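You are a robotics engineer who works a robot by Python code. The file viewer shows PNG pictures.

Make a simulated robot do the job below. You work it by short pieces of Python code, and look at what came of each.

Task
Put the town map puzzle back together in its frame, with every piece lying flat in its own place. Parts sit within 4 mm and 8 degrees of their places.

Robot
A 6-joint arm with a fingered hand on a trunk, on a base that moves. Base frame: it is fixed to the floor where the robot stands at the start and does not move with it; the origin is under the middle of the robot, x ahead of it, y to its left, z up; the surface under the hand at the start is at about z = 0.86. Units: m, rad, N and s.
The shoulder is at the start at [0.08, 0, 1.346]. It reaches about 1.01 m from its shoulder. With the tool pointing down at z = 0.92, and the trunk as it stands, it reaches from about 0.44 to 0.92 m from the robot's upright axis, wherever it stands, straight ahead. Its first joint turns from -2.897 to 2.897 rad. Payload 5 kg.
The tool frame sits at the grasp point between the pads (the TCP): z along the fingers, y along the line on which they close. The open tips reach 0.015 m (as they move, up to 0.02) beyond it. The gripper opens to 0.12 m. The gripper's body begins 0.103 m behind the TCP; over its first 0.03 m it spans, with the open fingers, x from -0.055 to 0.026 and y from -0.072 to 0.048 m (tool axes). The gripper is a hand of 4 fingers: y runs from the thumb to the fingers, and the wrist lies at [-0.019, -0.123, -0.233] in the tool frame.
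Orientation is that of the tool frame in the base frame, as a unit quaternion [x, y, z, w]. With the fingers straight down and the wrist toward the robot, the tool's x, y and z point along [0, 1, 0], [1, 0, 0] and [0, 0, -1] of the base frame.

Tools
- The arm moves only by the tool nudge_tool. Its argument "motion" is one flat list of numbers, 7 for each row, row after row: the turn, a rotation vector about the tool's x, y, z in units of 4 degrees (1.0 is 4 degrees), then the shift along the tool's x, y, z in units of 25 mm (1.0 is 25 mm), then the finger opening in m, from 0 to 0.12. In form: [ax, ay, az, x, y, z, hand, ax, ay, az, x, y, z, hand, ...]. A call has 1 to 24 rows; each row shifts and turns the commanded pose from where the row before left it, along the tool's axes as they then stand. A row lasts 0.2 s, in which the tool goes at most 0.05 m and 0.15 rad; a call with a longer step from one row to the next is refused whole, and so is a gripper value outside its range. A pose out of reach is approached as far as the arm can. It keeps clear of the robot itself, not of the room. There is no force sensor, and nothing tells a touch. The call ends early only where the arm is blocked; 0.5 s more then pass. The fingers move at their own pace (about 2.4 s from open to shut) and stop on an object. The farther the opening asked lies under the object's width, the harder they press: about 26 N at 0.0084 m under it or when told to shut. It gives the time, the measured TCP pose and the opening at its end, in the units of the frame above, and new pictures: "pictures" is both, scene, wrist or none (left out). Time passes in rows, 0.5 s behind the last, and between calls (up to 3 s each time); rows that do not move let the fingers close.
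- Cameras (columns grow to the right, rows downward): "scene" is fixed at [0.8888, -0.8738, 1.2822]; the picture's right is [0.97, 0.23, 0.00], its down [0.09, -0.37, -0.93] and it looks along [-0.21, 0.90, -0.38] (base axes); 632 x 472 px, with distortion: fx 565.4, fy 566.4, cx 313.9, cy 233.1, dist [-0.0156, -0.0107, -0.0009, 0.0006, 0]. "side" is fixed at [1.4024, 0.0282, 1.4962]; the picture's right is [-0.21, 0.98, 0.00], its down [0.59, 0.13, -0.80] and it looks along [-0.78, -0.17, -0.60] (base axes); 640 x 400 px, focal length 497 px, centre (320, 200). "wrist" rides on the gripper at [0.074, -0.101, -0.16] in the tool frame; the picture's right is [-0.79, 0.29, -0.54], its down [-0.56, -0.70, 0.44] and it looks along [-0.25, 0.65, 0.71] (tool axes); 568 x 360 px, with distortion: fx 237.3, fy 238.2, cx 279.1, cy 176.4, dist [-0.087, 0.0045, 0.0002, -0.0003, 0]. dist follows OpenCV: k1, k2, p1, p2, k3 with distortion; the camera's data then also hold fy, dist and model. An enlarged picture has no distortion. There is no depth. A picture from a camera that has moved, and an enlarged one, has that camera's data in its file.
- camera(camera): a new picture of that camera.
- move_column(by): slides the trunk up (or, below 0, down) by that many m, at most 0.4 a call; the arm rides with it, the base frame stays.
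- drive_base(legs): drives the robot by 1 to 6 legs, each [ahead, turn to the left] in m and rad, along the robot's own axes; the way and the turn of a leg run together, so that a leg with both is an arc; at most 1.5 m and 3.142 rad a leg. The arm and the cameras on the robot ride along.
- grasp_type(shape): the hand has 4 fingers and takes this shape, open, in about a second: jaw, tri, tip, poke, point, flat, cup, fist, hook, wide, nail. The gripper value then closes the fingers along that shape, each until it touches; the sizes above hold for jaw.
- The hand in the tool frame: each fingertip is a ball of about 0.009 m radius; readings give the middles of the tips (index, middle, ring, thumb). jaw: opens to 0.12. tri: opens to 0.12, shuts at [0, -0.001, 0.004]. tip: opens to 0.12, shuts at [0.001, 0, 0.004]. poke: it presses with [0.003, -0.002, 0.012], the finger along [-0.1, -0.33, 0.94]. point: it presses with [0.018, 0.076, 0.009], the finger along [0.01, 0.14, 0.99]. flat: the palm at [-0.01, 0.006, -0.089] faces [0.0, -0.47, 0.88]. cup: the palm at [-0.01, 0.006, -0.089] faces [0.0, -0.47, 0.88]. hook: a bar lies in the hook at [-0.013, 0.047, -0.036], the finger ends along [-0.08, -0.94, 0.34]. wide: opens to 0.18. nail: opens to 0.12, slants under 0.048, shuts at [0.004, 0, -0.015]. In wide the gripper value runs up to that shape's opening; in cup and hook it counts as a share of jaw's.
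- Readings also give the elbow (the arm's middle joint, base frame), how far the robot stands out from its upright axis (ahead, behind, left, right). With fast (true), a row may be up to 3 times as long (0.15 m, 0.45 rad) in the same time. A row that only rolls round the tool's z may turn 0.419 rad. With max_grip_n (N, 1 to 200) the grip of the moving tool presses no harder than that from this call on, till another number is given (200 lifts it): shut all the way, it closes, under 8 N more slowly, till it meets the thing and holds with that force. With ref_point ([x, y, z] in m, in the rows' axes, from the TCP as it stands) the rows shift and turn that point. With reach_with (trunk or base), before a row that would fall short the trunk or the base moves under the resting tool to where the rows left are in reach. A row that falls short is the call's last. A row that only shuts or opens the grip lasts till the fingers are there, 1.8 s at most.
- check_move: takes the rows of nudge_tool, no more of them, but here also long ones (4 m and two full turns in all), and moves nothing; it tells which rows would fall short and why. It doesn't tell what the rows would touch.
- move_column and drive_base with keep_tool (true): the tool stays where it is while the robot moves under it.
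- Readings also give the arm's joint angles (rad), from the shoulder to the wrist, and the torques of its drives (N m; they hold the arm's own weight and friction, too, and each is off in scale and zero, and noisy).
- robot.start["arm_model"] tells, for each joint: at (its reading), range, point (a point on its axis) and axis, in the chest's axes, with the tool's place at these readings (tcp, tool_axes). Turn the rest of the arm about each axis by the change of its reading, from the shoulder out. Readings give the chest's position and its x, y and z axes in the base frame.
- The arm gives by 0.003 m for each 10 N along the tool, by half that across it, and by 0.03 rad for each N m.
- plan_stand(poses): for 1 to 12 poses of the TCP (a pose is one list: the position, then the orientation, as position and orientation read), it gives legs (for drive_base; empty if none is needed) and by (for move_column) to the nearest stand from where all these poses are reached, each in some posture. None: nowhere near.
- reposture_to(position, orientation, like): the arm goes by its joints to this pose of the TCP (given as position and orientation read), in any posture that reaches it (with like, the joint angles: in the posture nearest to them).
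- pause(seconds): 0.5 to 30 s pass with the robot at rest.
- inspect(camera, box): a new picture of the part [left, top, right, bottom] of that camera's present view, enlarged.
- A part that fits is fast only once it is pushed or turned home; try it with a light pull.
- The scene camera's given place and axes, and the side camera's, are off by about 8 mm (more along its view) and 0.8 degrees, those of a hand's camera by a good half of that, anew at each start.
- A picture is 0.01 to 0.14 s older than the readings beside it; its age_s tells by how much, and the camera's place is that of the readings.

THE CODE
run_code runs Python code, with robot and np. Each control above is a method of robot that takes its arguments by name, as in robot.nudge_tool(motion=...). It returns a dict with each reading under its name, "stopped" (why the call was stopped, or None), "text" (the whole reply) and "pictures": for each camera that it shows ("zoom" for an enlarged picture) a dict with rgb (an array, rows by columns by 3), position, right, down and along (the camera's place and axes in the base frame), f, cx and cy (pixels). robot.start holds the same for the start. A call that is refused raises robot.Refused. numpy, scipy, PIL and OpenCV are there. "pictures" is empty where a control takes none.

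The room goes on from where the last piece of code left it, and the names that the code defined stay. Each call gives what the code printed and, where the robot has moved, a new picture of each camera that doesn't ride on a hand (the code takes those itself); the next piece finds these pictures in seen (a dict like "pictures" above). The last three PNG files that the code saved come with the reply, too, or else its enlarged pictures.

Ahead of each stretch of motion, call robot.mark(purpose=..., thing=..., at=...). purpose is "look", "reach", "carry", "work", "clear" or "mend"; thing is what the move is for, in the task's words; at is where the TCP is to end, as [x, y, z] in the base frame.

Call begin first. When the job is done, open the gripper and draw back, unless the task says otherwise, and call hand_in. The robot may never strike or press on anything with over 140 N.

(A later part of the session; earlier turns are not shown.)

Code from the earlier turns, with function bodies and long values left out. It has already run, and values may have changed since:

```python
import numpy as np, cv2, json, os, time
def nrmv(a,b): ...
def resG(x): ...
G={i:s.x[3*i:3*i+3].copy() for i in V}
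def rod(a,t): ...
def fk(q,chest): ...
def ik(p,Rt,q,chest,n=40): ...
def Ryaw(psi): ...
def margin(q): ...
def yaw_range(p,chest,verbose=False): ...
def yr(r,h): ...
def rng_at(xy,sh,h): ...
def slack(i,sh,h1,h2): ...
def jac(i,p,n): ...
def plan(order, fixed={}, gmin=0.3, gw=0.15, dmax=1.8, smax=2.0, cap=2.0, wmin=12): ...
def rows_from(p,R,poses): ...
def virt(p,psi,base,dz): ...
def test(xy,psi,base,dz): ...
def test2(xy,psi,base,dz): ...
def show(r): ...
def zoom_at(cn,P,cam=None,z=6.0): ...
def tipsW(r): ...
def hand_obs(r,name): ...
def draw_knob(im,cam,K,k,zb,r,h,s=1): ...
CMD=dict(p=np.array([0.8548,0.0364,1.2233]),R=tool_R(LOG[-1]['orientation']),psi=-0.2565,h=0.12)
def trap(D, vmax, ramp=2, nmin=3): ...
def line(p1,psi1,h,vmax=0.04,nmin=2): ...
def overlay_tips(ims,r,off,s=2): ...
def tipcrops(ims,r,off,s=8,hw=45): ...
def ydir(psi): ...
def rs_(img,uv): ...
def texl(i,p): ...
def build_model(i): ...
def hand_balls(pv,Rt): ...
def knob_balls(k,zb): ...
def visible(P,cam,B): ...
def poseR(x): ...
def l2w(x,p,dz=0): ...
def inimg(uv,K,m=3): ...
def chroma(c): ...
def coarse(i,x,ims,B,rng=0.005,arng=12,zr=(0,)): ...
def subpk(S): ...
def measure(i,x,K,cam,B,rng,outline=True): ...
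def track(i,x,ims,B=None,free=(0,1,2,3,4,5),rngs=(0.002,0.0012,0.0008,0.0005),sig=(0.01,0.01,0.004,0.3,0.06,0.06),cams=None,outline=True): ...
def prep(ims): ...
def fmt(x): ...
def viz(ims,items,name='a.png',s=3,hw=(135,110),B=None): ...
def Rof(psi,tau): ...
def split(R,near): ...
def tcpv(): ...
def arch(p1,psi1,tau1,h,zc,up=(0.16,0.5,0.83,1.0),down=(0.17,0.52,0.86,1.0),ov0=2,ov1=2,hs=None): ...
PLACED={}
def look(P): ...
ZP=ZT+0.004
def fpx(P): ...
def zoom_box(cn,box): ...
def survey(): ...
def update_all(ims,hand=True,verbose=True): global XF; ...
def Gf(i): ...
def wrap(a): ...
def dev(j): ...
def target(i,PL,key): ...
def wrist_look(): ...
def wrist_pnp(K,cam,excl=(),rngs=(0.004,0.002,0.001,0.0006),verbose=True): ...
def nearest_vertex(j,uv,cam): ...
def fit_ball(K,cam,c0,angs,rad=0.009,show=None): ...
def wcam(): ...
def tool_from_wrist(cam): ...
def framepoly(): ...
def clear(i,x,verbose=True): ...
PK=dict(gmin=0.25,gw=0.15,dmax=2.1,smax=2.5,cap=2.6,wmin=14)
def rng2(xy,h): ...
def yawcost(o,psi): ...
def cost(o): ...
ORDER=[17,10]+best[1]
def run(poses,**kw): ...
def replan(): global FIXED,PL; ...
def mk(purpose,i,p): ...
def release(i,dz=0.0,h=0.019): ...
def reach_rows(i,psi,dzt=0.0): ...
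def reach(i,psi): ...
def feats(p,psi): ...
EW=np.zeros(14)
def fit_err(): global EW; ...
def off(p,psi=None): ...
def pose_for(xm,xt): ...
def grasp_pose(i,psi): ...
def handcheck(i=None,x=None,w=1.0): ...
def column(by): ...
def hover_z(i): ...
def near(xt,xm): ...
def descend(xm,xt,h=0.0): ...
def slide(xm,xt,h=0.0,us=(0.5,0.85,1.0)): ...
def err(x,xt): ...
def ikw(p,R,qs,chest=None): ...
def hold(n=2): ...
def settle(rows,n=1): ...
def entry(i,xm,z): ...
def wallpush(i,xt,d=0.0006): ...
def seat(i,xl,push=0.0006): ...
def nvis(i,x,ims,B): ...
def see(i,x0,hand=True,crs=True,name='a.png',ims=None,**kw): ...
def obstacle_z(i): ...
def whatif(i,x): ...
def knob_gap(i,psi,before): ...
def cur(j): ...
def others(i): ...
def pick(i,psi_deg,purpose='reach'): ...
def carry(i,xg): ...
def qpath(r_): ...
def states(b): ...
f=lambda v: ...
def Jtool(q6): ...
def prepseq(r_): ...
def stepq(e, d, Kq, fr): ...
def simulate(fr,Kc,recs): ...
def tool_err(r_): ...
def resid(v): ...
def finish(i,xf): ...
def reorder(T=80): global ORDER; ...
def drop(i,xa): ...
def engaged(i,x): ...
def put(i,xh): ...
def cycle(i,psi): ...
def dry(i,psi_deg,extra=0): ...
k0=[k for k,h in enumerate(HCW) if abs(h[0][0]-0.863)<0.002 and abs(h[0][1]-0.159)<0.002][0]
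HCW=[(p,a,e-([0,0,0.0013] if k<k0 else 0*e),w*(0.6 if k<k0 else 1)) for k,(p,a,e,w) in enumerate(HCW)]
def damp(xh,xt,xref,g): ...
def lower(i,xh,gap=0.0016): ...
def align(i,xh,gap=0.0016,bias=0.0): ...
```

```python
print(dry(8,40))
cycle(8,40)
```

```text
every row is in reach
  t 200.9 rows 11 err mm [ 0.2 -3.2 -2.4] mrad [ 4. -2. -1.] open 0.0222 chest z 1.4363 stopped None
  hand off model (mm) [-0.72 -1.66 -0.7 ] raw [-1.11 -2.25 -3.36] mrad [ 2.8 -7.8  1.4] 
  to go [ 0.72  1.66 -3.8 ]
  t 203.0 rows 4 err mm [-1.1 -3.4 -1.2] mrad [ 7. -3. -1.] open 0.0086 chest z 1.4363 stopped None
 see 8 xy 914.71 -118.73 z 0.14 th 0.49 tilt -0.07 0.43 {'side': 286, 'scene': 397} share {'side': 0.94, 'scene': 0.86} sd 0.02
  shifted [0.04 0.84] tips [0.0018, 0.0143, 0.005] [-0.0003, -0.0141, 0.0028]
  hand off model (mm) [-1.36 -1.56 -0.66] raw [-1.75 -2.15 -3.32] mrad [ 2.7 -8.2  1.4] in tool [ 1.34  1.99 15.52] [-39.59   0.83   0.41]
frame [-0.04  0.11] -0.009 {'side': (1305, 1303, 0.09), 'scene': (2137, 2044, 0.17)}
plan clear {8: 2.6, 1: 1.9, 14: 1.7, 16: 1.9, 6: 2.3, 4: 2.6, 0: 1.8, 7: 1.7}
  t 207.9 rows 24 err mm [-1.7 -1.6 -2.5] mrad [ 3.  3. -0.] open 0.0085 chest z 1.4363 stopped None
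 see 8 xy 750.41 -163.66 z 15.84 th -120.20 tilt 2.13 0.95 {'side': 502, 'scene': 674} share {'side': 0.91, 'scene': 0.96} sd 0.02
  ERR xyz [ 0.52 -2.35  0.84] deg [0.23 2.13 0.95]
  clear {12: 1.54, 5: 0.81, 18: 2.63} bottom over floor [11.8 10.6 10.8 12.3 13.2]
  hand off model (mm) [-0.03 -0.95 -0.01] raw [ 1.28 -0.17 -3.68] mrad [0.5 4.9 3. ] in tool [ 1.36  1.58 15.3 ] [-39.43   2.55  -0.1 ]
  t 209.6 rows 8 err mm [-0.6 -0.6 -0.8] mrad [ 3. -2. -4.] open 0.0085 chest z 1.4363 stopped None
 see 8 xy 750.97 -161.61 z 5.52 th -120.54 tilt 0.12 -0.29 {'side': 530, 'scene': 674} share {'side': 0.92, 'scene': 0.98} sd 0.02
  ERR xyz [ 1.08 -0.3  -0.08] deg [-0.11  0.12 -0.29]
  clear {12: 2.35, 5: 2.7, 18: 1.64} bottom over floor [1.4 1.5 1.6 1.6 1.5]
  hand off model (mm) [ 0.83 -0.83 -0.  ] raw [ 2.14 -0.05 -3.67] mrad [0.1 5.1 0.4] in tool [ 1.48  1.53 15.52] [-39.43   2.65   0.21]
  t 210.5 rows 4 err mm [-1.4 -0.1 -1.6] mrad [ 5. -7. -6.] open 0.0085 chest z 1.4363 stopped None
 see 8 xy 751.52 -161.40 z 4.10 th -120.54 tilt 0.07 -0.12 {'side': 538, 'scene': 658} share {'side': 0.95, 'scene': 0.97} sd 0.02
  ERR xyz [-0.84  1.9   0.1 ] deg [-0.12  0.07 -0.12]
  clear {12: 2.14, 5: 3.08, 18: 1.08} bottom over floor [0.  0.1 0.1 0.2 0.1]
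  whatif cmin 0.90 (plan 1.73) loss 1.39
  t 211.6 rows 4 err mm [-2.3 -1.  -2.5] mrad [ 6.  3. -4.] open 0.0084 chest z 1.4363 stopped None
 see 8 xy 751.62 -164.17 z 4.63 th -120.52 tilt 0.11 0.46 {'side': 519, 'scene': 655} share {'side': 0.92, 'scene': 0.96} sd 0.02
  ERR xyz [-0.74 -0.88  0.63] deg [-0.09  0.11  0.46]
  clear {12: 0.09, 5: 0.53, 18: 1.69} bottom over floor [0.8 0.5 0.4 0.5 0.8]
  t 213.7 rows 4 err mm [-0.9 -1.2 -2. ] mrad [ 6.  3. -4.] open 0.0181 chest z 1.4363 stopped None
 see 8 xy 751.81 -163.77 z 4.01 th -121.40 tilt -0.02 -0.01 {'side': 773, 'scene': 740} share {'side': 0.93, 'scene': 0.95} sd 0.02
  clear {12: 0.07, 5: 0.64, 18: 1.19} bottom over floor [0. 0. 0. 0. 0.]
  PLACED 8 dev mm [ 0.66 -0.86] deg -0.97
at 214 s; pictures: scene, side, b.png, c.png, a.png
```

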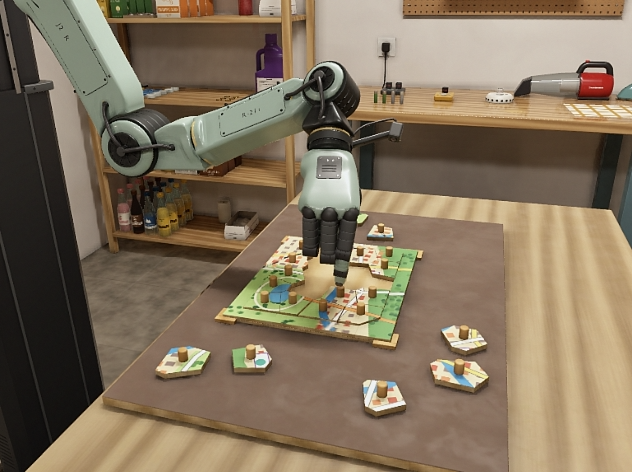

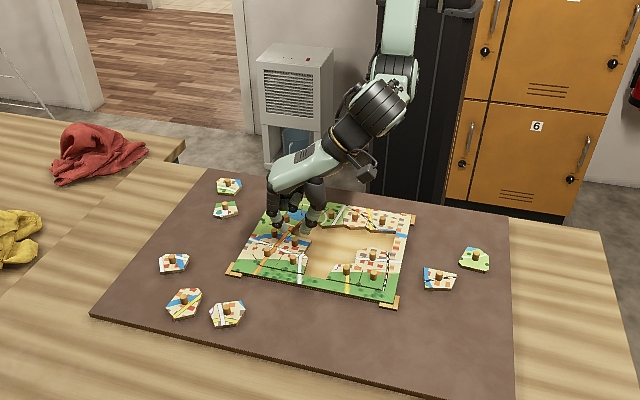

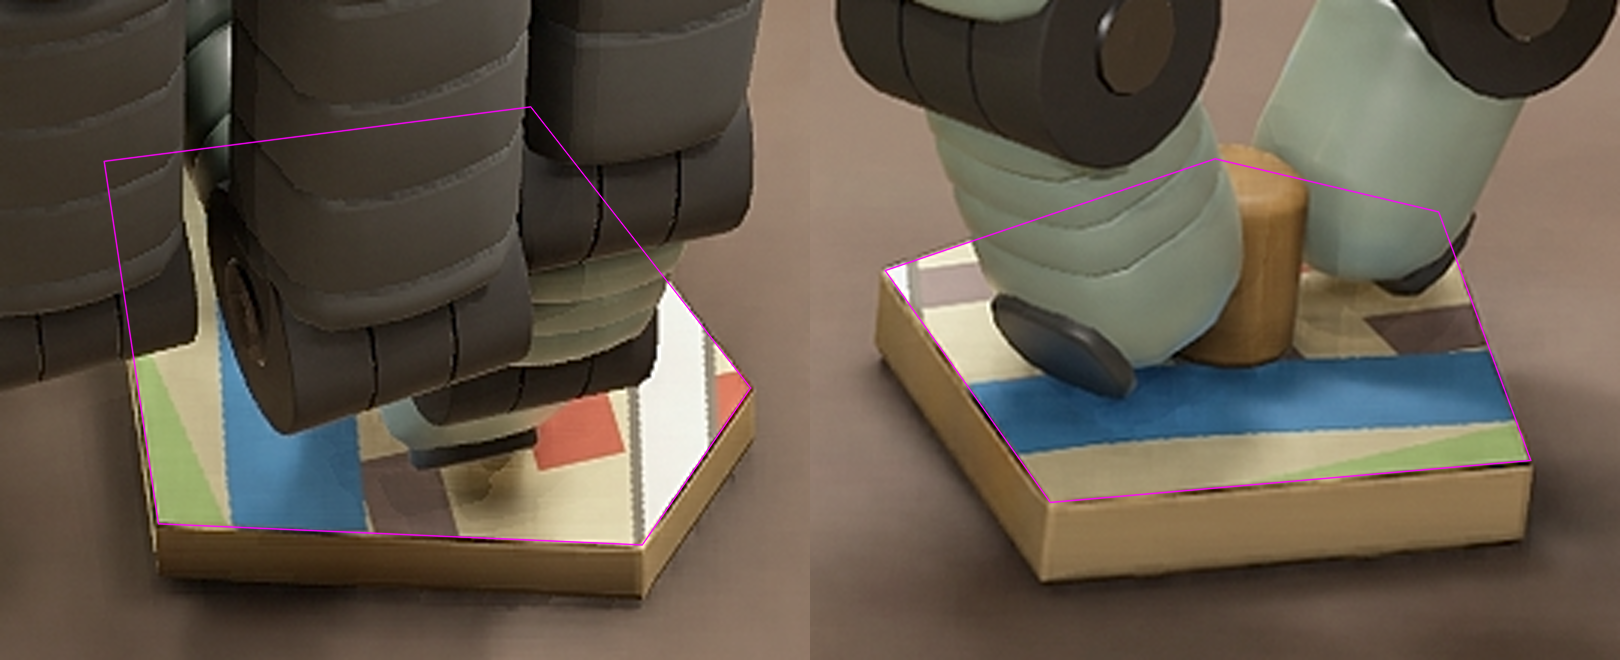

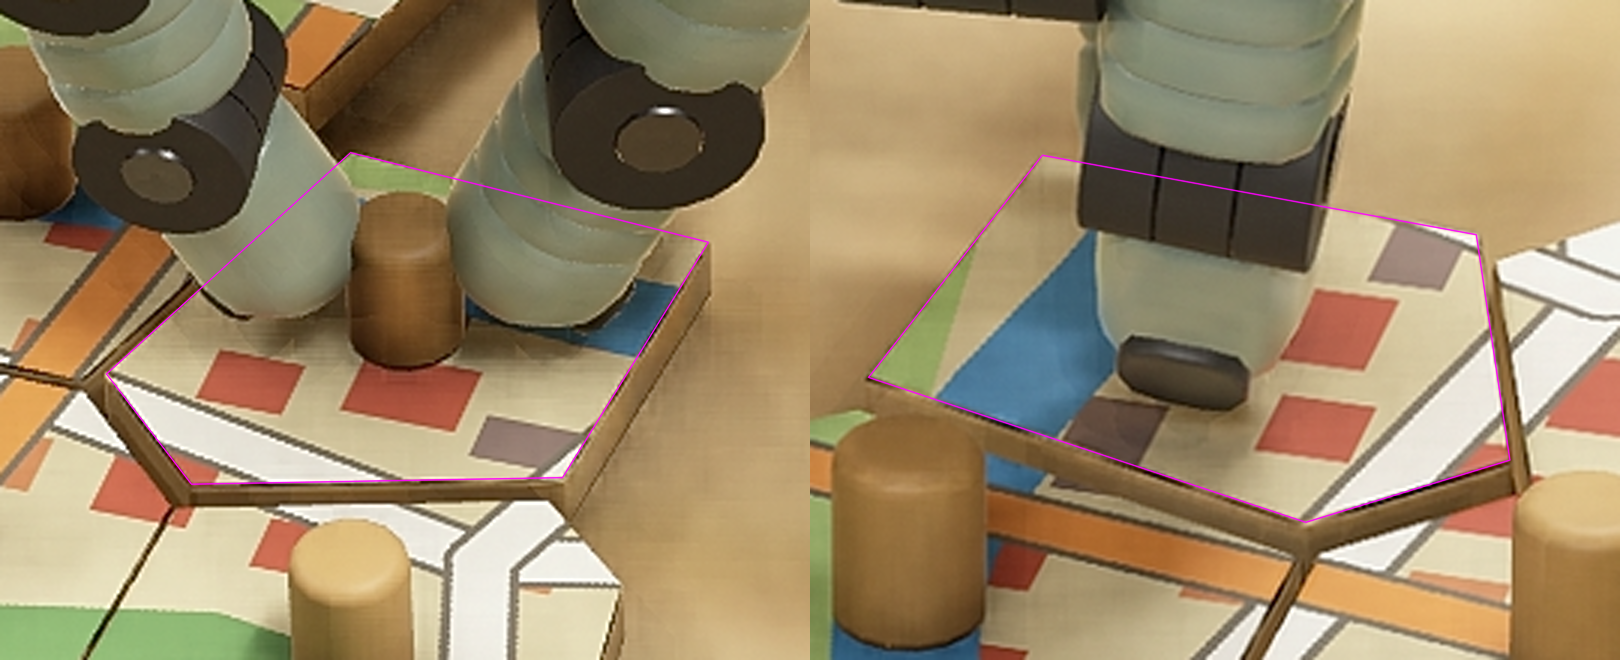

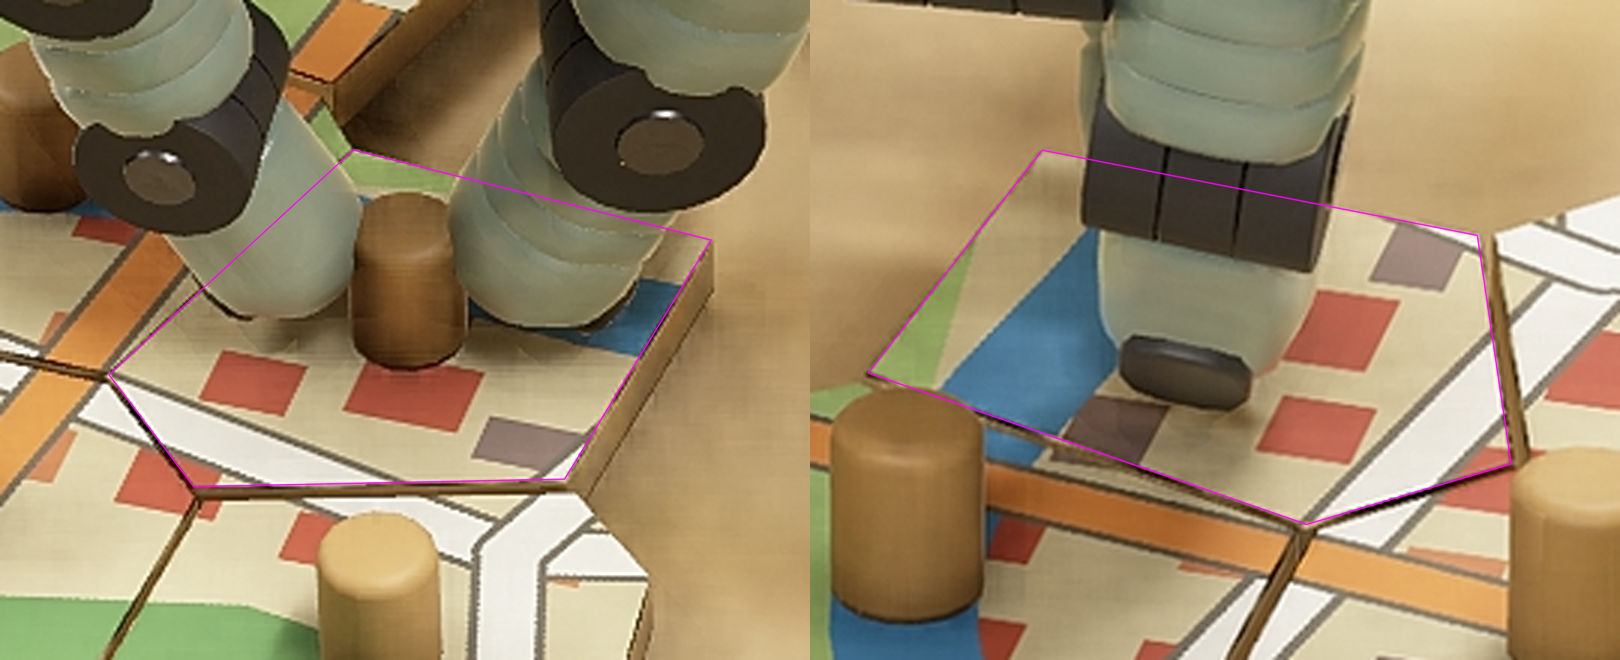

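```python
print(dry(1,-90))
cycle(1,-90)
```

```text
every row is in reach
  t 216.3 rows 12 err mm [-1.2 -2.1 -1. ] mrad [ 2.  2. -2.] open 0.0205 chest z 1.4363 stopped None
  hand off model (mm) [-0.44 -1.51  0.34] raw [ 0.96 -0.77 -3.53] mrad [-0.1  9.4  2.4] 
  to go [ 0.44  1.51 -4.84]
  t 218.2 rows 4 err mm [-1.3 -1.4 -2.3] mrad [-0.  2. -2.] open 0.0082 chest z 1.4363 stopped None
 see 1 xy 672.79 -328.49 z 0.17 th 3.17 tilt 0.36 0.12 {'side': 481, 'scene': 385} share {'side': 0.95, 'scene': 0.73} sd 0.03
  shifted [-0.22  1.13] tips [0.0014, 0.0126, 0.0052] [-0.0002, -0.0146, 0.0031]
  hand off model (mm) [ 0.04 -0.82 -0.72] raw [ 1.45 -0.09 -4.59] mrad [1.6 9.3 2.4] in tool [ 0.51  0.08 14.36] [93.03  0.27  0.41]
frame [-0.03  0.08] -0.008 {'side': (2226, 2226, 0.07), 'scene': (1669, 1586, 0.2)}
  piece 12 moved [-0.01 -0.51] -0.05 {'side': (840, 801, 0.15), 'scene': (844, 823, 0.16)}
plan clear {1: 1.9, 14: 1.7, 16: 1.6, 6: 2.3, 4: 2.6, 0: 2.0, 7: 1.6}
  t 219.2 rows 3 err mm [-3.  -0.8 -0.9] mrad [ 0.  0. -2.] open 0.0075 chest z 1.4363 stopped None
  t 224.2 rows 24 err mm [ 0.1 -1.2 -2. ] mrad [ 6.  2. -1.] open 0.0077 chest z 1.4363 stopped None
 see 1 xy 793.50 -108.04 z 15.13 th 150.44 tilt -0.89 1.89 {'side': 86, 'scene': 171} share {'side': 0.54, 'scene': 0.57} sd 0.09
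  ERR xyz [-0.64 -0.65  0.13] deg [-1.44 -0.89  1.89]
  clear {13: 2.54, 18: 0.83} bottom over floor [11.1 11.7 12.1 10.8 10.1]
  hand off model (mm) [ 0.19 -0.24 -0.64] raw [-0.33 -1.26 -3.43] mrad [ 3.  -1.9  2.3] in tool [ 0.92  0.05 14.31] [91.57  2.3   1.04]
  t 225.1 rows 4 err mm [-1.2 -2.3 -1.6] mrad [3. 0. 1.] open 0.0077 chest z 1.4364 stopped None
 see 1 xy 793.31 -107.54 z 12.76 th 151.45 tilt 0.69 0.67 {'side': 113, 'scene': 184} share {'side': 0.63, 'scene': 0.6} sd 0.07
  ERR xyz [-0.83 -0.15  0.16] deg [-0.43  0.69  0.67]
  clear {13: 2.13, 18: 1.88} bottom over floor [9.2 9.2 8.7 8.3 8.7]
  t 226.4 rows 6 err mm [-0.9 -1.7 -1.8] mrad [ 6.  2. -1.] open 0.0077 chest z 1.4363 stopped None
 see 1 xy 793.65 -107.81 z 5.57 th 151.35 tilt 0.62 0.23 {'side': 126, 'scene': 172} share {'side': 0.7, 'scene': 0.64} sd 0.08
  ERR xyz [ 0.34 -0.27  0.17] deg [-0.1  -0.06 -0.44]
  clear {13: 2.27, 18: 1.55} bottom over floor [1.9 1.8 1.4 1.3 1.7]
  hand off model (mm) [-0.55 -0.48 -0.5 ] raw [-1.06 -1.53 -3.28] mrad [ 3.7 -4.6  1.4] in tool [ 0.56  0.24 14.16] [91.07  1.99  1.67]
  t 227.3 rows 4 err mm [-1.6 -1.8 -0.9] mrad [ 8.  4. -0.] open 0.0077 chest z 1.4364 stopped None
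 see 1 xy 798.24 -109.50 z 3.94 th 150.98 tilt -0.21 0.14 {'side': 119, 'scene': 230} share {'side': 0.66, 'scene': 0.69} sd 0.08
  ERR xyz [-0.4  -1.09 -0.06] deg [-0.9  -0.21  0.14]
  clear {'F1': 0.38, 13: 2.63, 18: -0.55} bottom over floor [-0.1 -0.   0.1 -0.  -0.2]
  whatif cmin 1.59 (plan 1.59) loss 0.54
  t 229.4 rows 4 err mm [-1.2 -1.7 -3.7] mrad [-3.  2. -2.] open 0.0184 chest z 1.4363 stopped None
 see 1 xy 798.47 -109.50 z 4.06 th 151.23 tilt -0.11 0.09 {'side': 427, 'scene': 443} share {'side': 0.82, 'scene': 0.78} sd 0.02
  clear {'F1': 0.23, 13: 2.64, 18: -0.46} bottom over floor [ 0.   0.1  0.1  0.1 -0. ]
  PLACED 1 dev mm [ 0.28 -1.63] deg -0.65
at 229 s; pictures: scene, side, b.png, c.png, a.png
```

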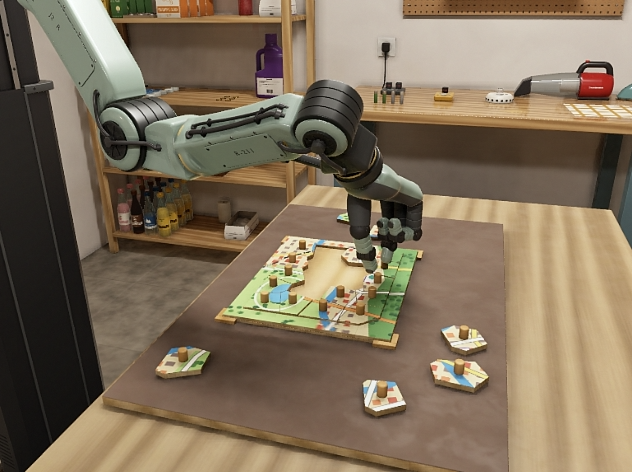

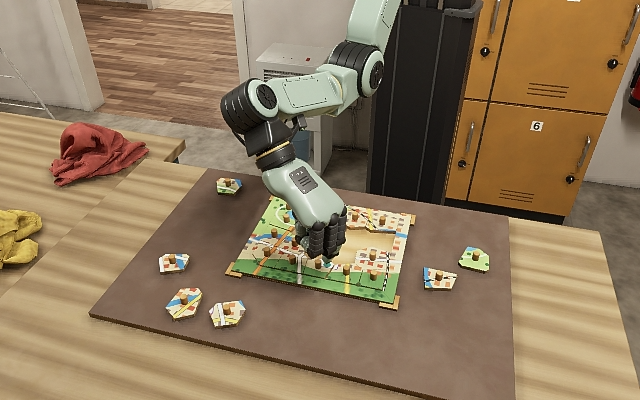

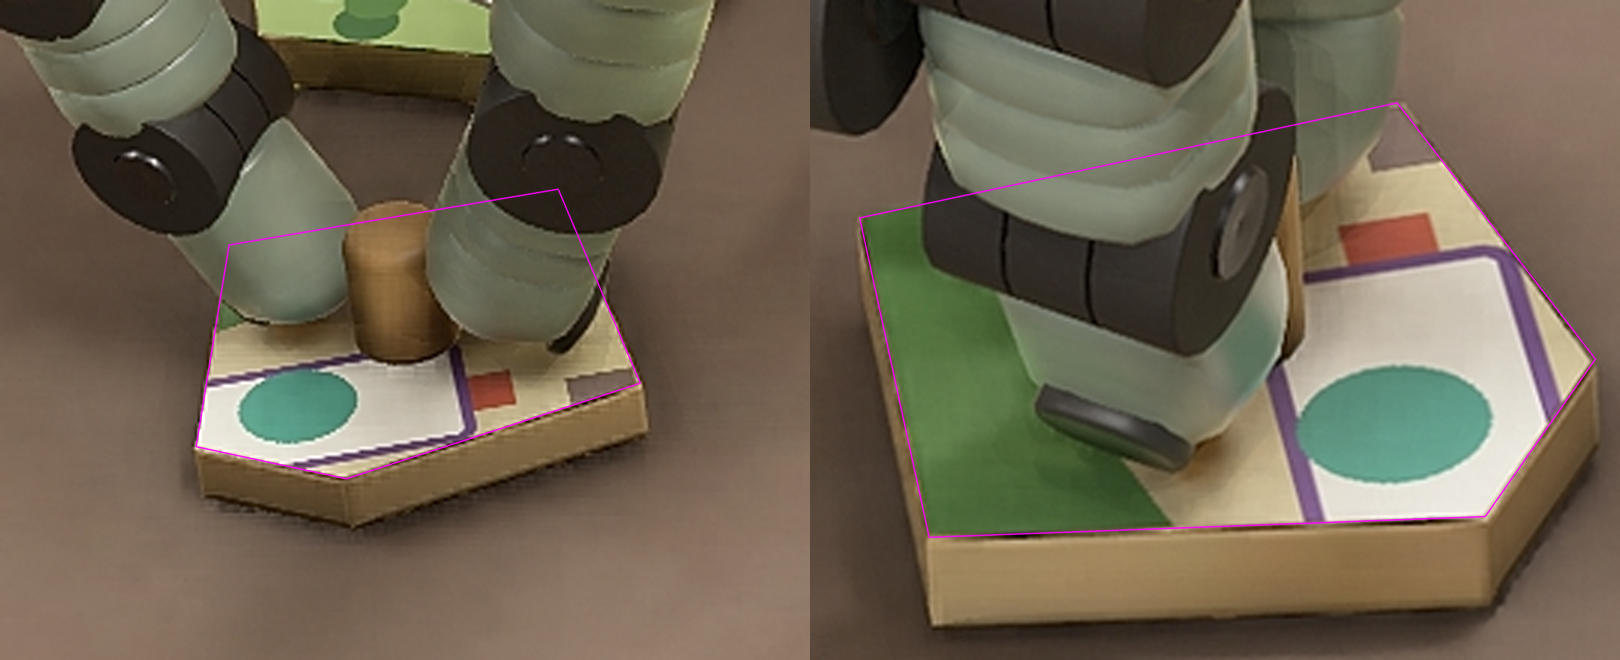

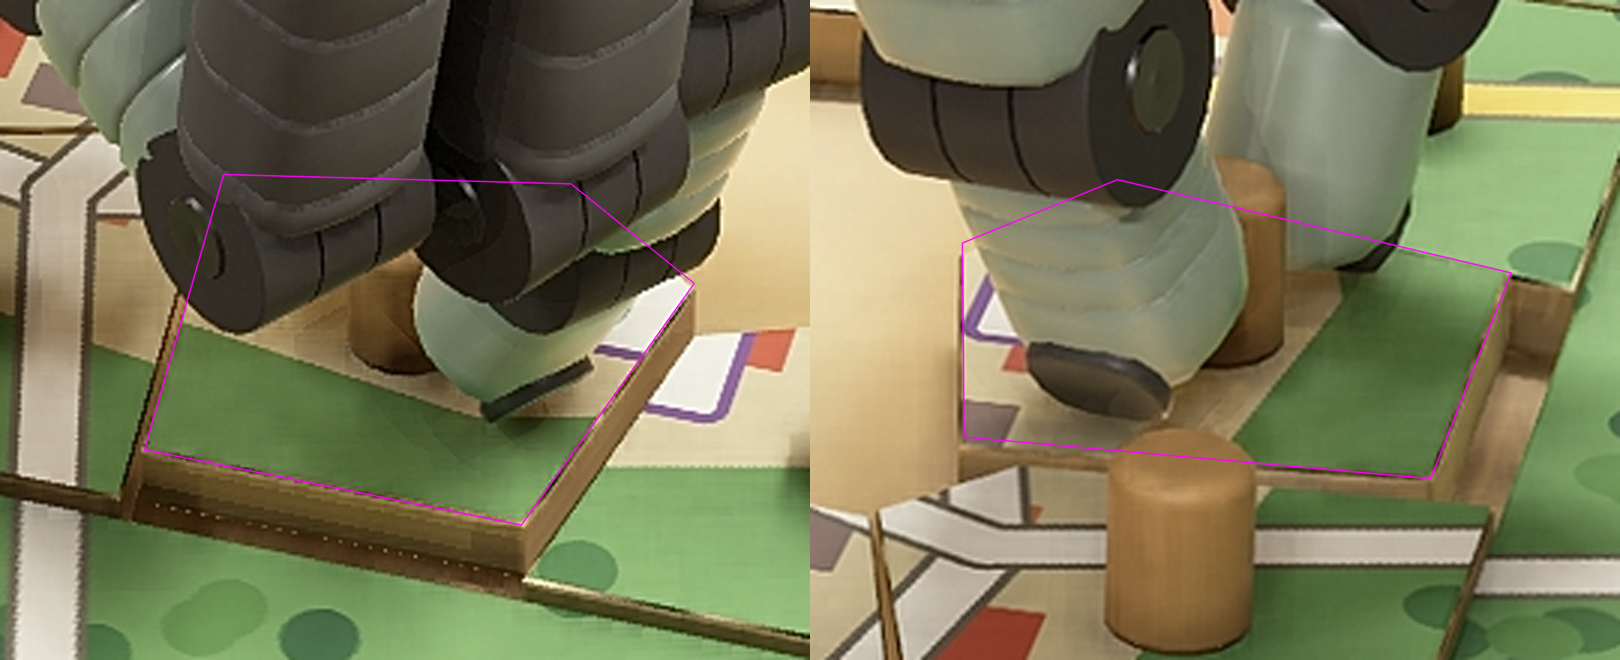

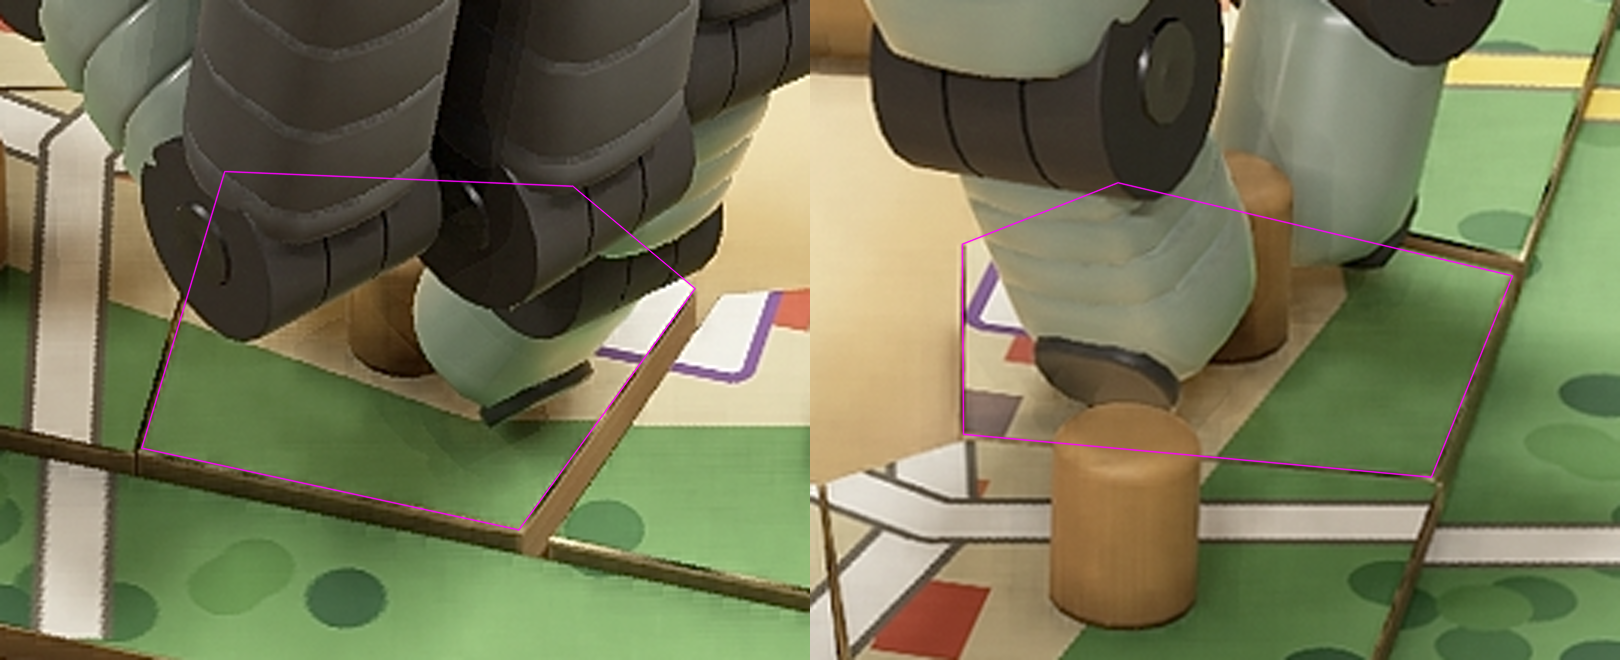

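```python
print(dry(14,35))
cycle(14,35)
```

```text
every row is in reach
  t 232.2 rows 13 err mm [-0.8 -2.3 -2.6] mrad [ 3.  1. -0.] open 0.0246 chest z 1.4363 stopped None
  hand off model (mm) [ 0.14 -0.37 -0.47] raw [-0.29 -0.64 -3.34] mrad [-1.4 -1.6  1.5] 
  to go [-0.14  0.38 -4.03]
  t 234.5 rows 4 err mm [ 0.4 -1.2 -1.5] mrad [ 3.  1. -0.] open 0.0097 chest z 1.4363 stopped None
 see 14 xy 779.16 98.65 z 0.10 th 3.45 tilt -0.39 0.14 {'side': 400, 'scene': 466} share {'side': 0.87, 'scene': 0.86} sd 0.03
  shifted [1.51 1.48] tips [0.0016, 0.0128, 0.0055] [0.0003, -0.013, 0.0028]
  hand off model (mm) [ 1.37 -0.27  0.01] raw [ 0.94 -0.54 -2.86] mrad [ 0.  -8.7  0.8] in tool [ 2.12  1.73 15.98] [-31.59   0.75   0.04]
frame [-0.03  0.08] -0.01 {'side': (2225, 2225, 0.08), 'scene': (2135, 2030, 0.2)}
  piece 12 moved [-0.53 -0.29] -0.5 {'side': (833, 811, 0.15), 'scene': (843, 816, 0.18)}
  piece 18 moved [-0.27 -1.03] -0.45 {'side': (1153, 1107, 0.17), 'scene': (1024, 922, 0.21)}
plan clear {14: 1.7, 16: 1.6, 6: 2.3, 4: 2.3, 0: 1.8, 7: 1.8}
  t 238.7 rows 20 err mm [-0.6 -2.5 -1.7] mrad [2. 2. 4.] open 0.008 chest z 1.4363 stopped None
 see 14 xy 704.26 -8.63 z 14.94 th -88.35 tilt -1.13 -0.96 {'side': 471, 'scene': 761} share {'side': 0.94, 'scene': 0.93} sd 0.02
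  ERR xyz [ 2.18  0.03 -0.06] deg [-0.56 -1.13 -0.96]
  clear {'F2': 1.53, 10: 3.76, 2: -0.79} bottom over floor [11.1 11.7 11.1 10.1]
  hand off model (mm) [ 0.98 -1.23  0.3 ] raw [ 1.95 -0.37 -3.3 ] mrad [-3.9  5.9  5.4] in tool [ 2.83  2.45 16.31] [-32.41  -1.13   0.33]
  t 239.7 rows 4 err mm [-0.7 -1.7 -2. ] mrad [ 2. -4. -6.] open 0.008 chest z 1.4363 stopped None
 see 14 xy 702.66 -8.05 z 12.22 th -88.30 tilt -0.04 -0.42 {'side': 472, 'scene': 766} share {'side': 0.94, 'scene': 0.94} sd 0.02
  ERR xyz [ 0.59  0.61 -0.38] deg [-0.51 -0.04 -0.42]
  clear {'F2': 0.92, 10: 2.22, 2: 1.02} bottom over floor [8.1 8.4 8.4 8. ]
  t 240.6 rows 4 err mm [-0.2 -0.4  0.3] mrad [-1. -4. -7.] open 0.008 chest z 1.4363 stopped None
 see 14 xy 702.23 -8.13 z 12.83 th -87.76 tilt -0.20 0.05 {'side': 465, 'scene': 754} share {'side': 0.93, 'scene': 0.94} sd 0.02
  ERR xyz [0.15 0.53 0.23] deg [ 0.03 -0.2   0.05]
  clear {'F2': 1.28, 10: 1.93, 2: 1.7} bottom over floor [8.9 8.9 8.7 8.8]
  t 241.9 rows 6 err mm [-0.2 -3.5 -0.7] mrad [-1. -4. -7.] open 0.0083 chest z 1.4363 stopped None
 see 14 xy 702.66 -9.15 z 4.97 th -87.77 tilt 0.23 0.43 {'side': 343, 'scene': 751} share {'side': 0.67, 'scene': 0.92} sd 0.03
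  ERR xyz [ 0.44 -1.03 -0.43] deg [-0.01  0.44  0.38]
  clear {'F2': 2.23, 10: 2.18, 2: 1.09} bottom over floor [1.  0.7 0.8 1.3]
  hand off model (mm) [ 1.61 -0.88 -0.21] raw [ 2.56 -0.01 -3.81] mrad [-7.4  0.7 -3.5] in tool [ 2.62  2.54 16.39] [-32.38  -0.64   0.31]
  t 242.8 rows 4 err mm [-0.9 -2.1 -1.7] mrad [ 4.  2. -6.] open 0.0083 chest z 1.4363 stopped None
 see 14 xy 700.65 -7.33 z 4.74 th -87.74 tilt 0.28 -0.11 {'side': 477, 'scene': 732} share {'side': 0.95, 'scene': 0.89} sd 0.02
  ERR xyz [-1.17  0.24  0.74] deg [ 0.05  0.28 -0.11]
  clear {'F2': 0.49, 10: 0.51, 2: 3.42} bottom over floor [0.6 0.7 0.9 0.8]
  whatif cmin 1.57 (plan 1.57) loss -0.06
  t 245.1 rows 5 err mm [-1.8 -2.3 -2.7] mrad [ 3.  4. -6.] open 0.0184 chest z 1.4363 stopped None
 see 14 xy 700.73 -7.34 z 4.04 th -87.65 tilt -0.04 0.02 {'side': 785, 'scene': 835} share {'side': 0.96, 'scene': 0.91} sd 0.02
  clear {'F2': 0.49, 10: 0.59, 2: 3.36} bottom over floor [0.1 0.  0.  0. ]
  PLACED 14 dev mm [-1.1   0.29] deg 0.14
at 245 s; pictures: scene, side, b.png, c.png, a.png
```

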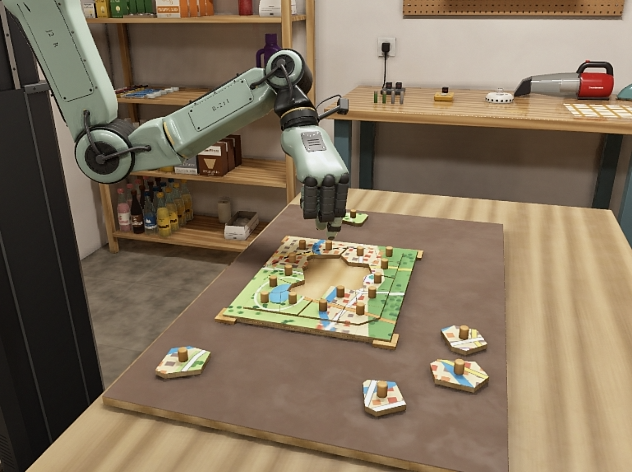

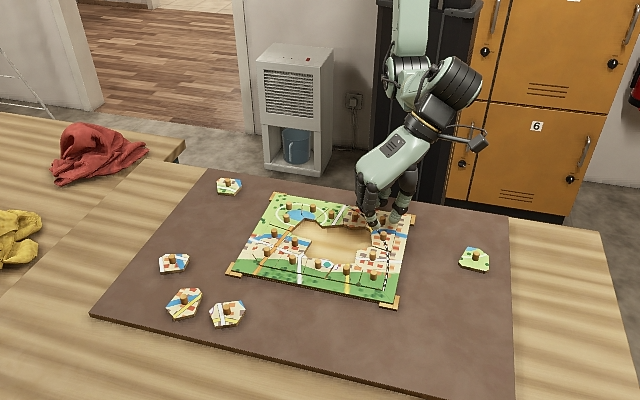

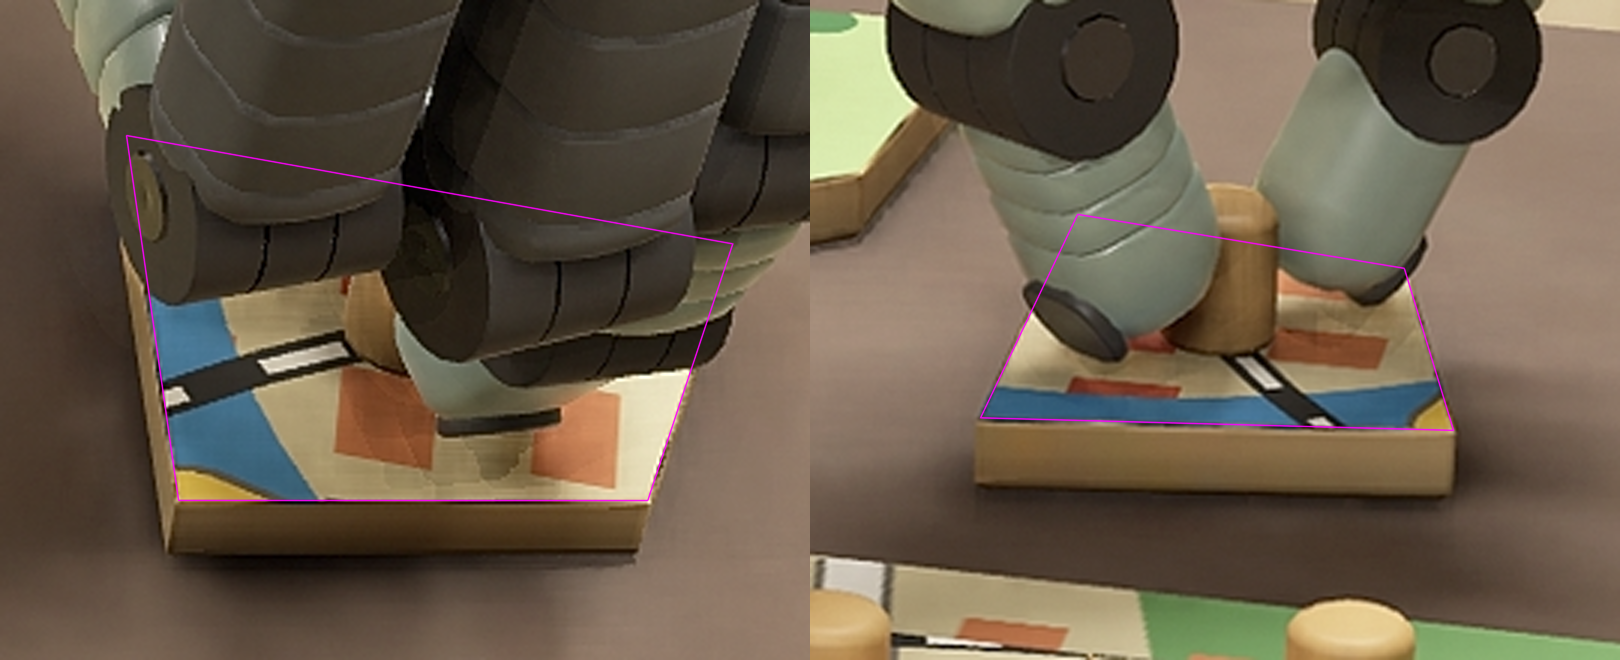

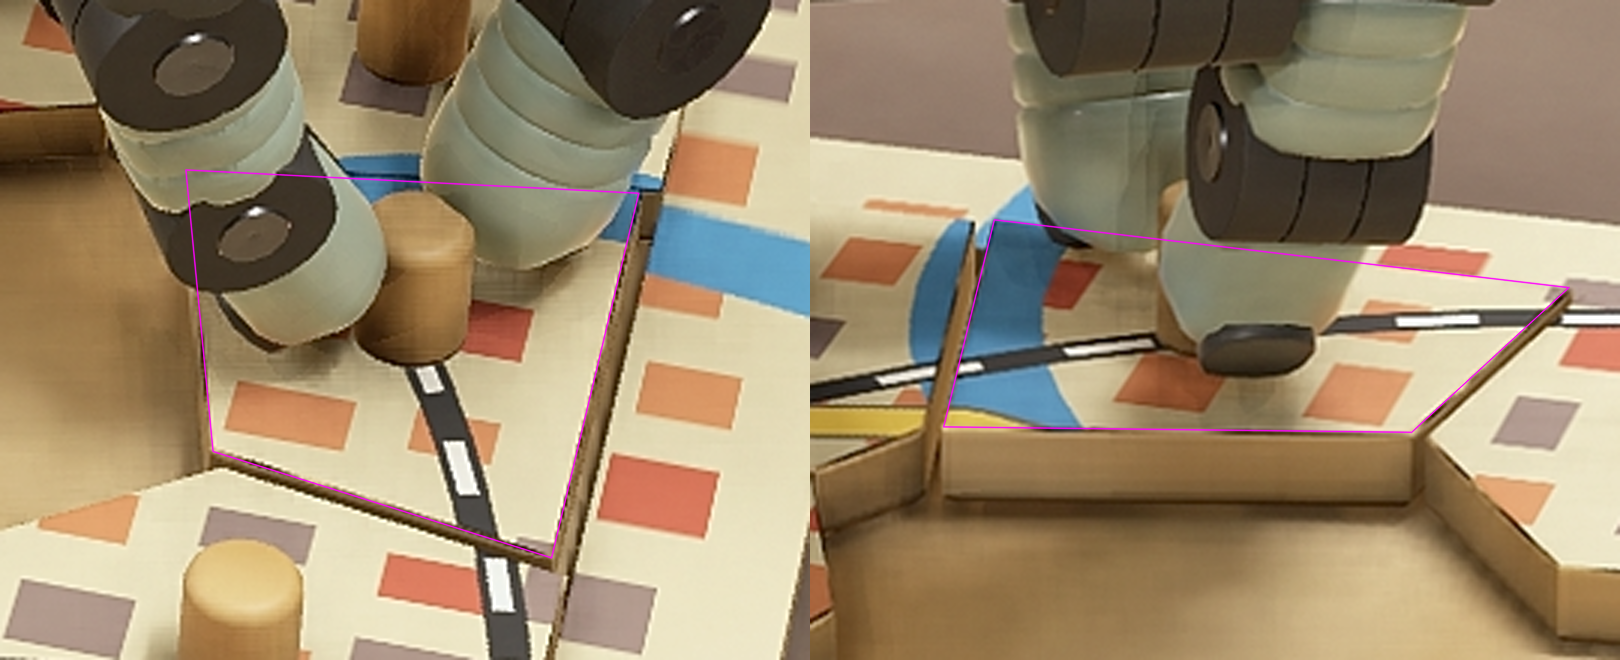

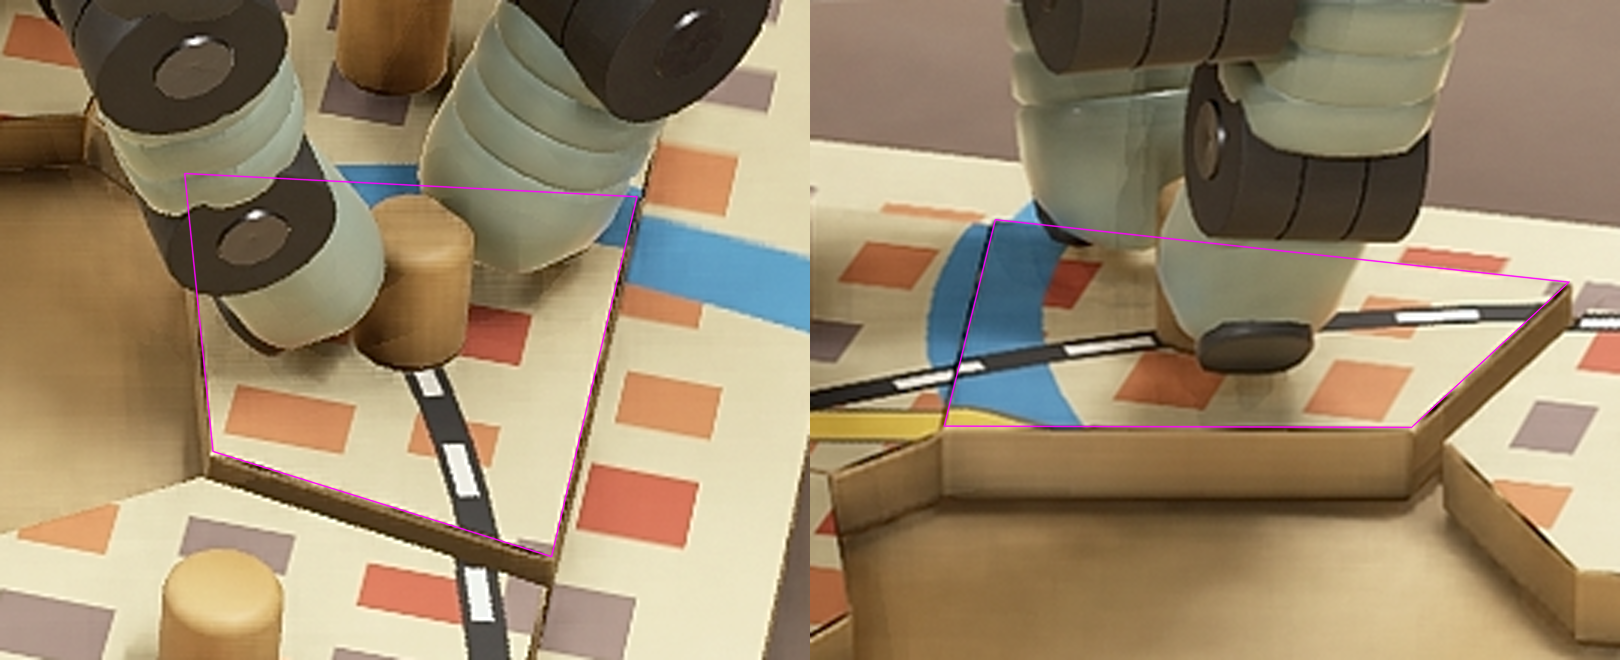

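```python
replan()
for j in PLACED: print(j,dev(j).round(2))
```

```text
plan clear {16: 1.6, 6: 2.2, 4: 2.3, 0: 2.0, 7: 1.8}
17 [-0.64 -0.33  0.  ]
10 [-0.68  0.65  0.11]
9 [-0.38  0.75  0.22]
19 [0.55 0.3  0.11]
11 [-0.56  0.85 -0.01]
13 [0.57 0.14 0.13]
12 [-0.01 -0.57 -0.21]
3 [-1.33 -0.04  0.01]
2 [1.19 0.08 0.04]
5 [-0.   -0.6   0.05]
15 [-0.56  1.28 -0.01]
18 [ 0.52 -1.22 -0.3 ]
8 [ 0.58 -0.79 -0.41]
1 [ 0.27 -1.58 -0.3 ]
14 [-1.1   0.29  0.06]
at 245 s; pictures: none, as the robot has not moved
```

```python
import itertools
FX={j:dev(j) for j in PLACED}; done=[j for j in ORDER if j in PLACED]; res=[]
for o in itertools.permutations([16,6,4,0,7]):
    o=list(o); r=plan(done+o,FX,**PK)
    if r is not None: res.append((r['f'],yawcost(o,np.degrees(CMD['psi'])),o,r['c'][o].round(2)))
res.sort(key=lambda t:t[0])
for t in res[:12]: print(t)
print([t for t in res if t[2]==[16,6,4,0,7]])
print(PK)
for j in (16,6,4,0,7): print(j,(cur(j)[:2]).round(3),np.array(G[j][:2]).round(3))
```

```text
(-69.38005883997825, 0, [16, 6, 4, 0, 7], array([1.57, 2.23, 2.27, 1.96, 1.8 ]))
(-69.38005883997825, 0, [16, 4, 6, 0, 7], array([1.57, 2.27, 2.23, 1.96, 1.8 ]))
(-69.38005883997825, 0, [6, 16, 4, 0, 7], array([2.23, 1.57, 2.27, 1.96, 1.8 ]))
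(-69.315845829019, 0, [16, 4, 0, 6, 7], array([1.57, 2.27, 2.09, 1.87, 1.8 ]))
(-69.31061900514558, 0, [16, 6, 4, 7, 0], array([1.57, 2.29, 2.27, 1.8 , 1.84]))
(-69.31061900514558, 0, [16, 4, 6, 7, 0], array([1.57, 2.27, 2.29, 1.8 , 1.84]))
(-69.31061900514558, 0, [6, 16, 4, 7, 0], array([2.29, 1.57, 2.27, 1.8 , 1.84]))
(-69.28386581145769, np.float64(24.025967022125258), [6, 0, 16, 4, 7], array([2.33, 2.6 , 1.56, 1.7 , 1.69]))
(-69.26292933237258, np.float64(24.025967022125258), [6, 0, 7, 4, 16], array([2.31, 2.6 , 1.79, 1.62, 1.55]))
(-69.2560970788826, np.float64(24.025967022125258), [6, 0, 16, 7, 4], array([2.34, 2.6 , 1.56, 1.72, 1.62]))
(-69.2560970788826, np.float64(24.025967022125258), [6, 0, 7, 16, 4], array([2.34, 2.6 , 1.72, 1.56, 1.62]))
(-69.25591698004239, 0, [16, 4, 0, 7, 6], array([1.57, 2.27, 2.09, 1.8 , 1.78]))
[(-69.38005883997825, 0, [16, 6, 4, 0, 7], array([1.57, 2.23, 2.27, 1.96, 1.8 ]))]
{'gmin': 0.2, 'gw': 0.2, 'dmax': 2.3, 'smax': 4.5, 'cap': 2.6, 'wmin': 14}
16 [0.715 0.159] [ 0.703 -0.152]
6 [ 0.92  -0.305] [ 0.707 -0.052]
4 [ 0.838 -0.365] [ 0.754 -0.119]
0 [ 0.594 -0.353] [ 0.706 -0.1  ]
7 [ 0.926 -0.229] [ 0.756 -0.075]
at 245 s; pictures: none, as the robot has not moved
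```

```python
print(dry(16,-22))
cycle(16,-22)
```

```text
every row is in reach
  t 247.6 rows 12 err mm [ 0.1 -1.4 -1.3] mrad [ 0.  0. -0.] open 0.0205 chest z 1.4363 stopped None
  hand off model (mm) [0.25 0.43 0.01] raw [ 0.73  1.23 -3.36] mrad [-6.3  4.1  1.1] 
  to go [-0.25 -0.43 -4.51]
  t 249.5 rows 4 err mm [-0.5 -1.7 -1.6] mrad [ 0.  0. -0.] open 0.0053 chest z 1.4364 stopped None
 see 16 xy 714.80 159.47 z 0.05 th 2.10 tilt -0.03 0.13 {'side': 348, 'scene': 481} share {'side': 0.91, 'scene': 0.87} sd 0.02
  shifted [0.26 0.05] tips [0.0017, 0.0121, 0.0048] [-0.0003, -0.0142, 0.0047]
  hand off model (mm) [ 0.18 -0.2   0.09] raw [ 0.66  0.61 -3.28] mrad [-7.6  5.8  1.6] in tool [ 1.79  0.88 15.61] [24.01 -0.04  0.45]
frame [-0.03  0.08] -0.01 {'side': (2226, 2226, 0.07), 'scene': (2097, 1995, 0.2)}
plan clear {16: 1.6, 6: 2.2, 4: 2.3, 0: 2.0, 7: 1.8}
  t 253.0 rows 17 err mm [-2.  -0.6 -2.5] mrad [ 3. -0.  1.] open 0.0054 chest z 1.4363 stopped None
 see 16 xy 702.54 -150.58 z 13.51 th -1.22 tilt 0.29 1.17 {'side': 332, 'scene': 469} share {'side': 0.9, 'scene': 0.85} sd 0.03
  ERR xyz [-0.8   0.42 -1.49] deg [0.08 0.29 1.17]
  clear {9: 0.64, 3: 2.75, 5: 3.25, 15: 0.61, 8: 2.58} bottom over floor [ 9.1  9.   9.   9.2  9.9 10.1 10.1]
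  hand off model (mm) [-0.71  0.18 -1.14] raw [-0.52  0.81 -4.78] mrad [-1.9  0.1  4.1] in tool [ 1.72  0.89 15.89] [23.94  1.34 -0.21]
  t 253.9 rows 4 err mm [-2.2 -2.2 -2.3] mrad [ 5.  4. -2.] open 0.0054 chest z 1.4363 stopped None
 see 16 xy 702.71 -150.91 z 12.33 th -1.47 tilt 0.30 0.24 {'side': 349, 'scene': 474} share {'side': 0.95, 'scene': 0.87} sd 0.03
  ERR xyz [-0.64  0.09 -0.27] deg [-0.17  0.3   0.24]
  clear {9: 0.87, 3: 2.45, 5: 2.8, 15: 0.97, 8: 2.23} bottom over floor [8.1 8.1 8.3 8.4 8.5 8.5 8.4]
  t 254.8 rows 4 err mm [-1.7  0.3 -1.4] mrad [ 5. -2. -5.] open 0.0055 chest z 1.4363 stopped None
 see 16 xy 704.70 -150.20 z 13.13 th -3.17 tilt 0.11 -0.24 {'side': 352, 'scene': 476} share {'side': 0.93, 'scene': 0.9} sd 0.03
  ERR xyz [1.36 0.79 0.53] deg [-1.87  0.11 -0.24]
  clear {9: 2.46, 3: 3.2, 5: 2.14, 15: 1.58, 8: -0.23} bottom over floor [9.1 9.2 9.3 9.3 9.1 9.  9. ]
  t 255.7 rows 4 err mm [-0.7 -1.8 -2.8] mrad [ 6.  1. -7.] open 0.0055 chest z 1.4363 stopped None
 see 16 xy 703.60 -151.27 z 12.58 th -1.61 tilt 0.11 0.18 {'side': 359, 'scene': 464} share {'side': 0.95, 'scene': 0.87} sd 0.03
  ERR xyz [ 0.25 -0.27 -0.02] deg [-0.31  0.11  0.18]
  clear {9: 1.76, 3: 2.38, 5: 1.97, 15: 1.85, 8: 1.23} bottom over floor [8.5 8.5 8.5 8.6 8.7 8.7 8.7]
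  t 257.0 rows 6 err mm [-0.1 -0.5 -3.8] mrad [ 6.  1. -7.] open 0.0055 chest z 1.4363 stopped None
 see 16 xy 703.72 -151.40 z 4.65 th -1.67 tilt 0.01 0.21 {'side': 351, 'scene': 451} share {'side': 0.91, 'scene': 0.86} sd 0.03
  ERR xyz [ 0.12 -0.14 -0.75] deg [-0.05 -0.1   0.03]
  clear {9: 1.88, 3: 2.26, 5: 1.78, 15: 2.02, 8: 1.07} bottom over floor [0.6 0.6 0.6 0.6 0.7 0.8 0.8]
  hand off model (mm) [ 0.26  0.12 -1.37] raw [ 0.4   0.73 -5.  ] mrad [-0.4  0.9 -4.6] in tool [ 2.14  0.99 15.84] [22.04  1.63  0.01]
  t 257.9 rows 4 err mm [-1.7 -1.9 -3.1] mrad [ 6.  5. -3.] open 0.0055 chest z 1.4363 stopped None
 see 16 xy 702.05 -152.89 z 4.86 th -1.02 tilt 0.30 0.00 {'side': 366, 'scene': 422} share {'side': 0.95, 'scene': 0.82} sd 0.03
  ERR xyz [0.26 0.11 0.86] deg [0.29 0.3  0.  ]
  clear {9: 0.54, 3: 0.55, 5: 1.6, 15: 2.02, 8: 2.49} bottom over floor [0.7 0.7 0.9 1.  1.  0.9 0.8]
  t 260.3 rows 5 err mm [-1.3 -0.8 -2. ] mrad [ 6.  2. -3.] open 0.0163 chest z 1.4363 stopped None
 see 16 xy 701.66 -152.22 z 4.02 th -0.10 tilt 0.00 0.04 {'side': 549, 'scene': 610} share {'side': 0.93, 'scene': 0.91} sd 0.02
  clear {9: 0.31, 3: 1.16, 5: 2.36, 15: 1.39, 8: 2.66} bottom over floor [0. 0. 0. 0. 0. 0. 0.]
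  PLACED 16 dev mm [-1.23  0.1 ] deg 0.27
at 260 s; pictures: scene, side, b.png, c.png, a.png
```

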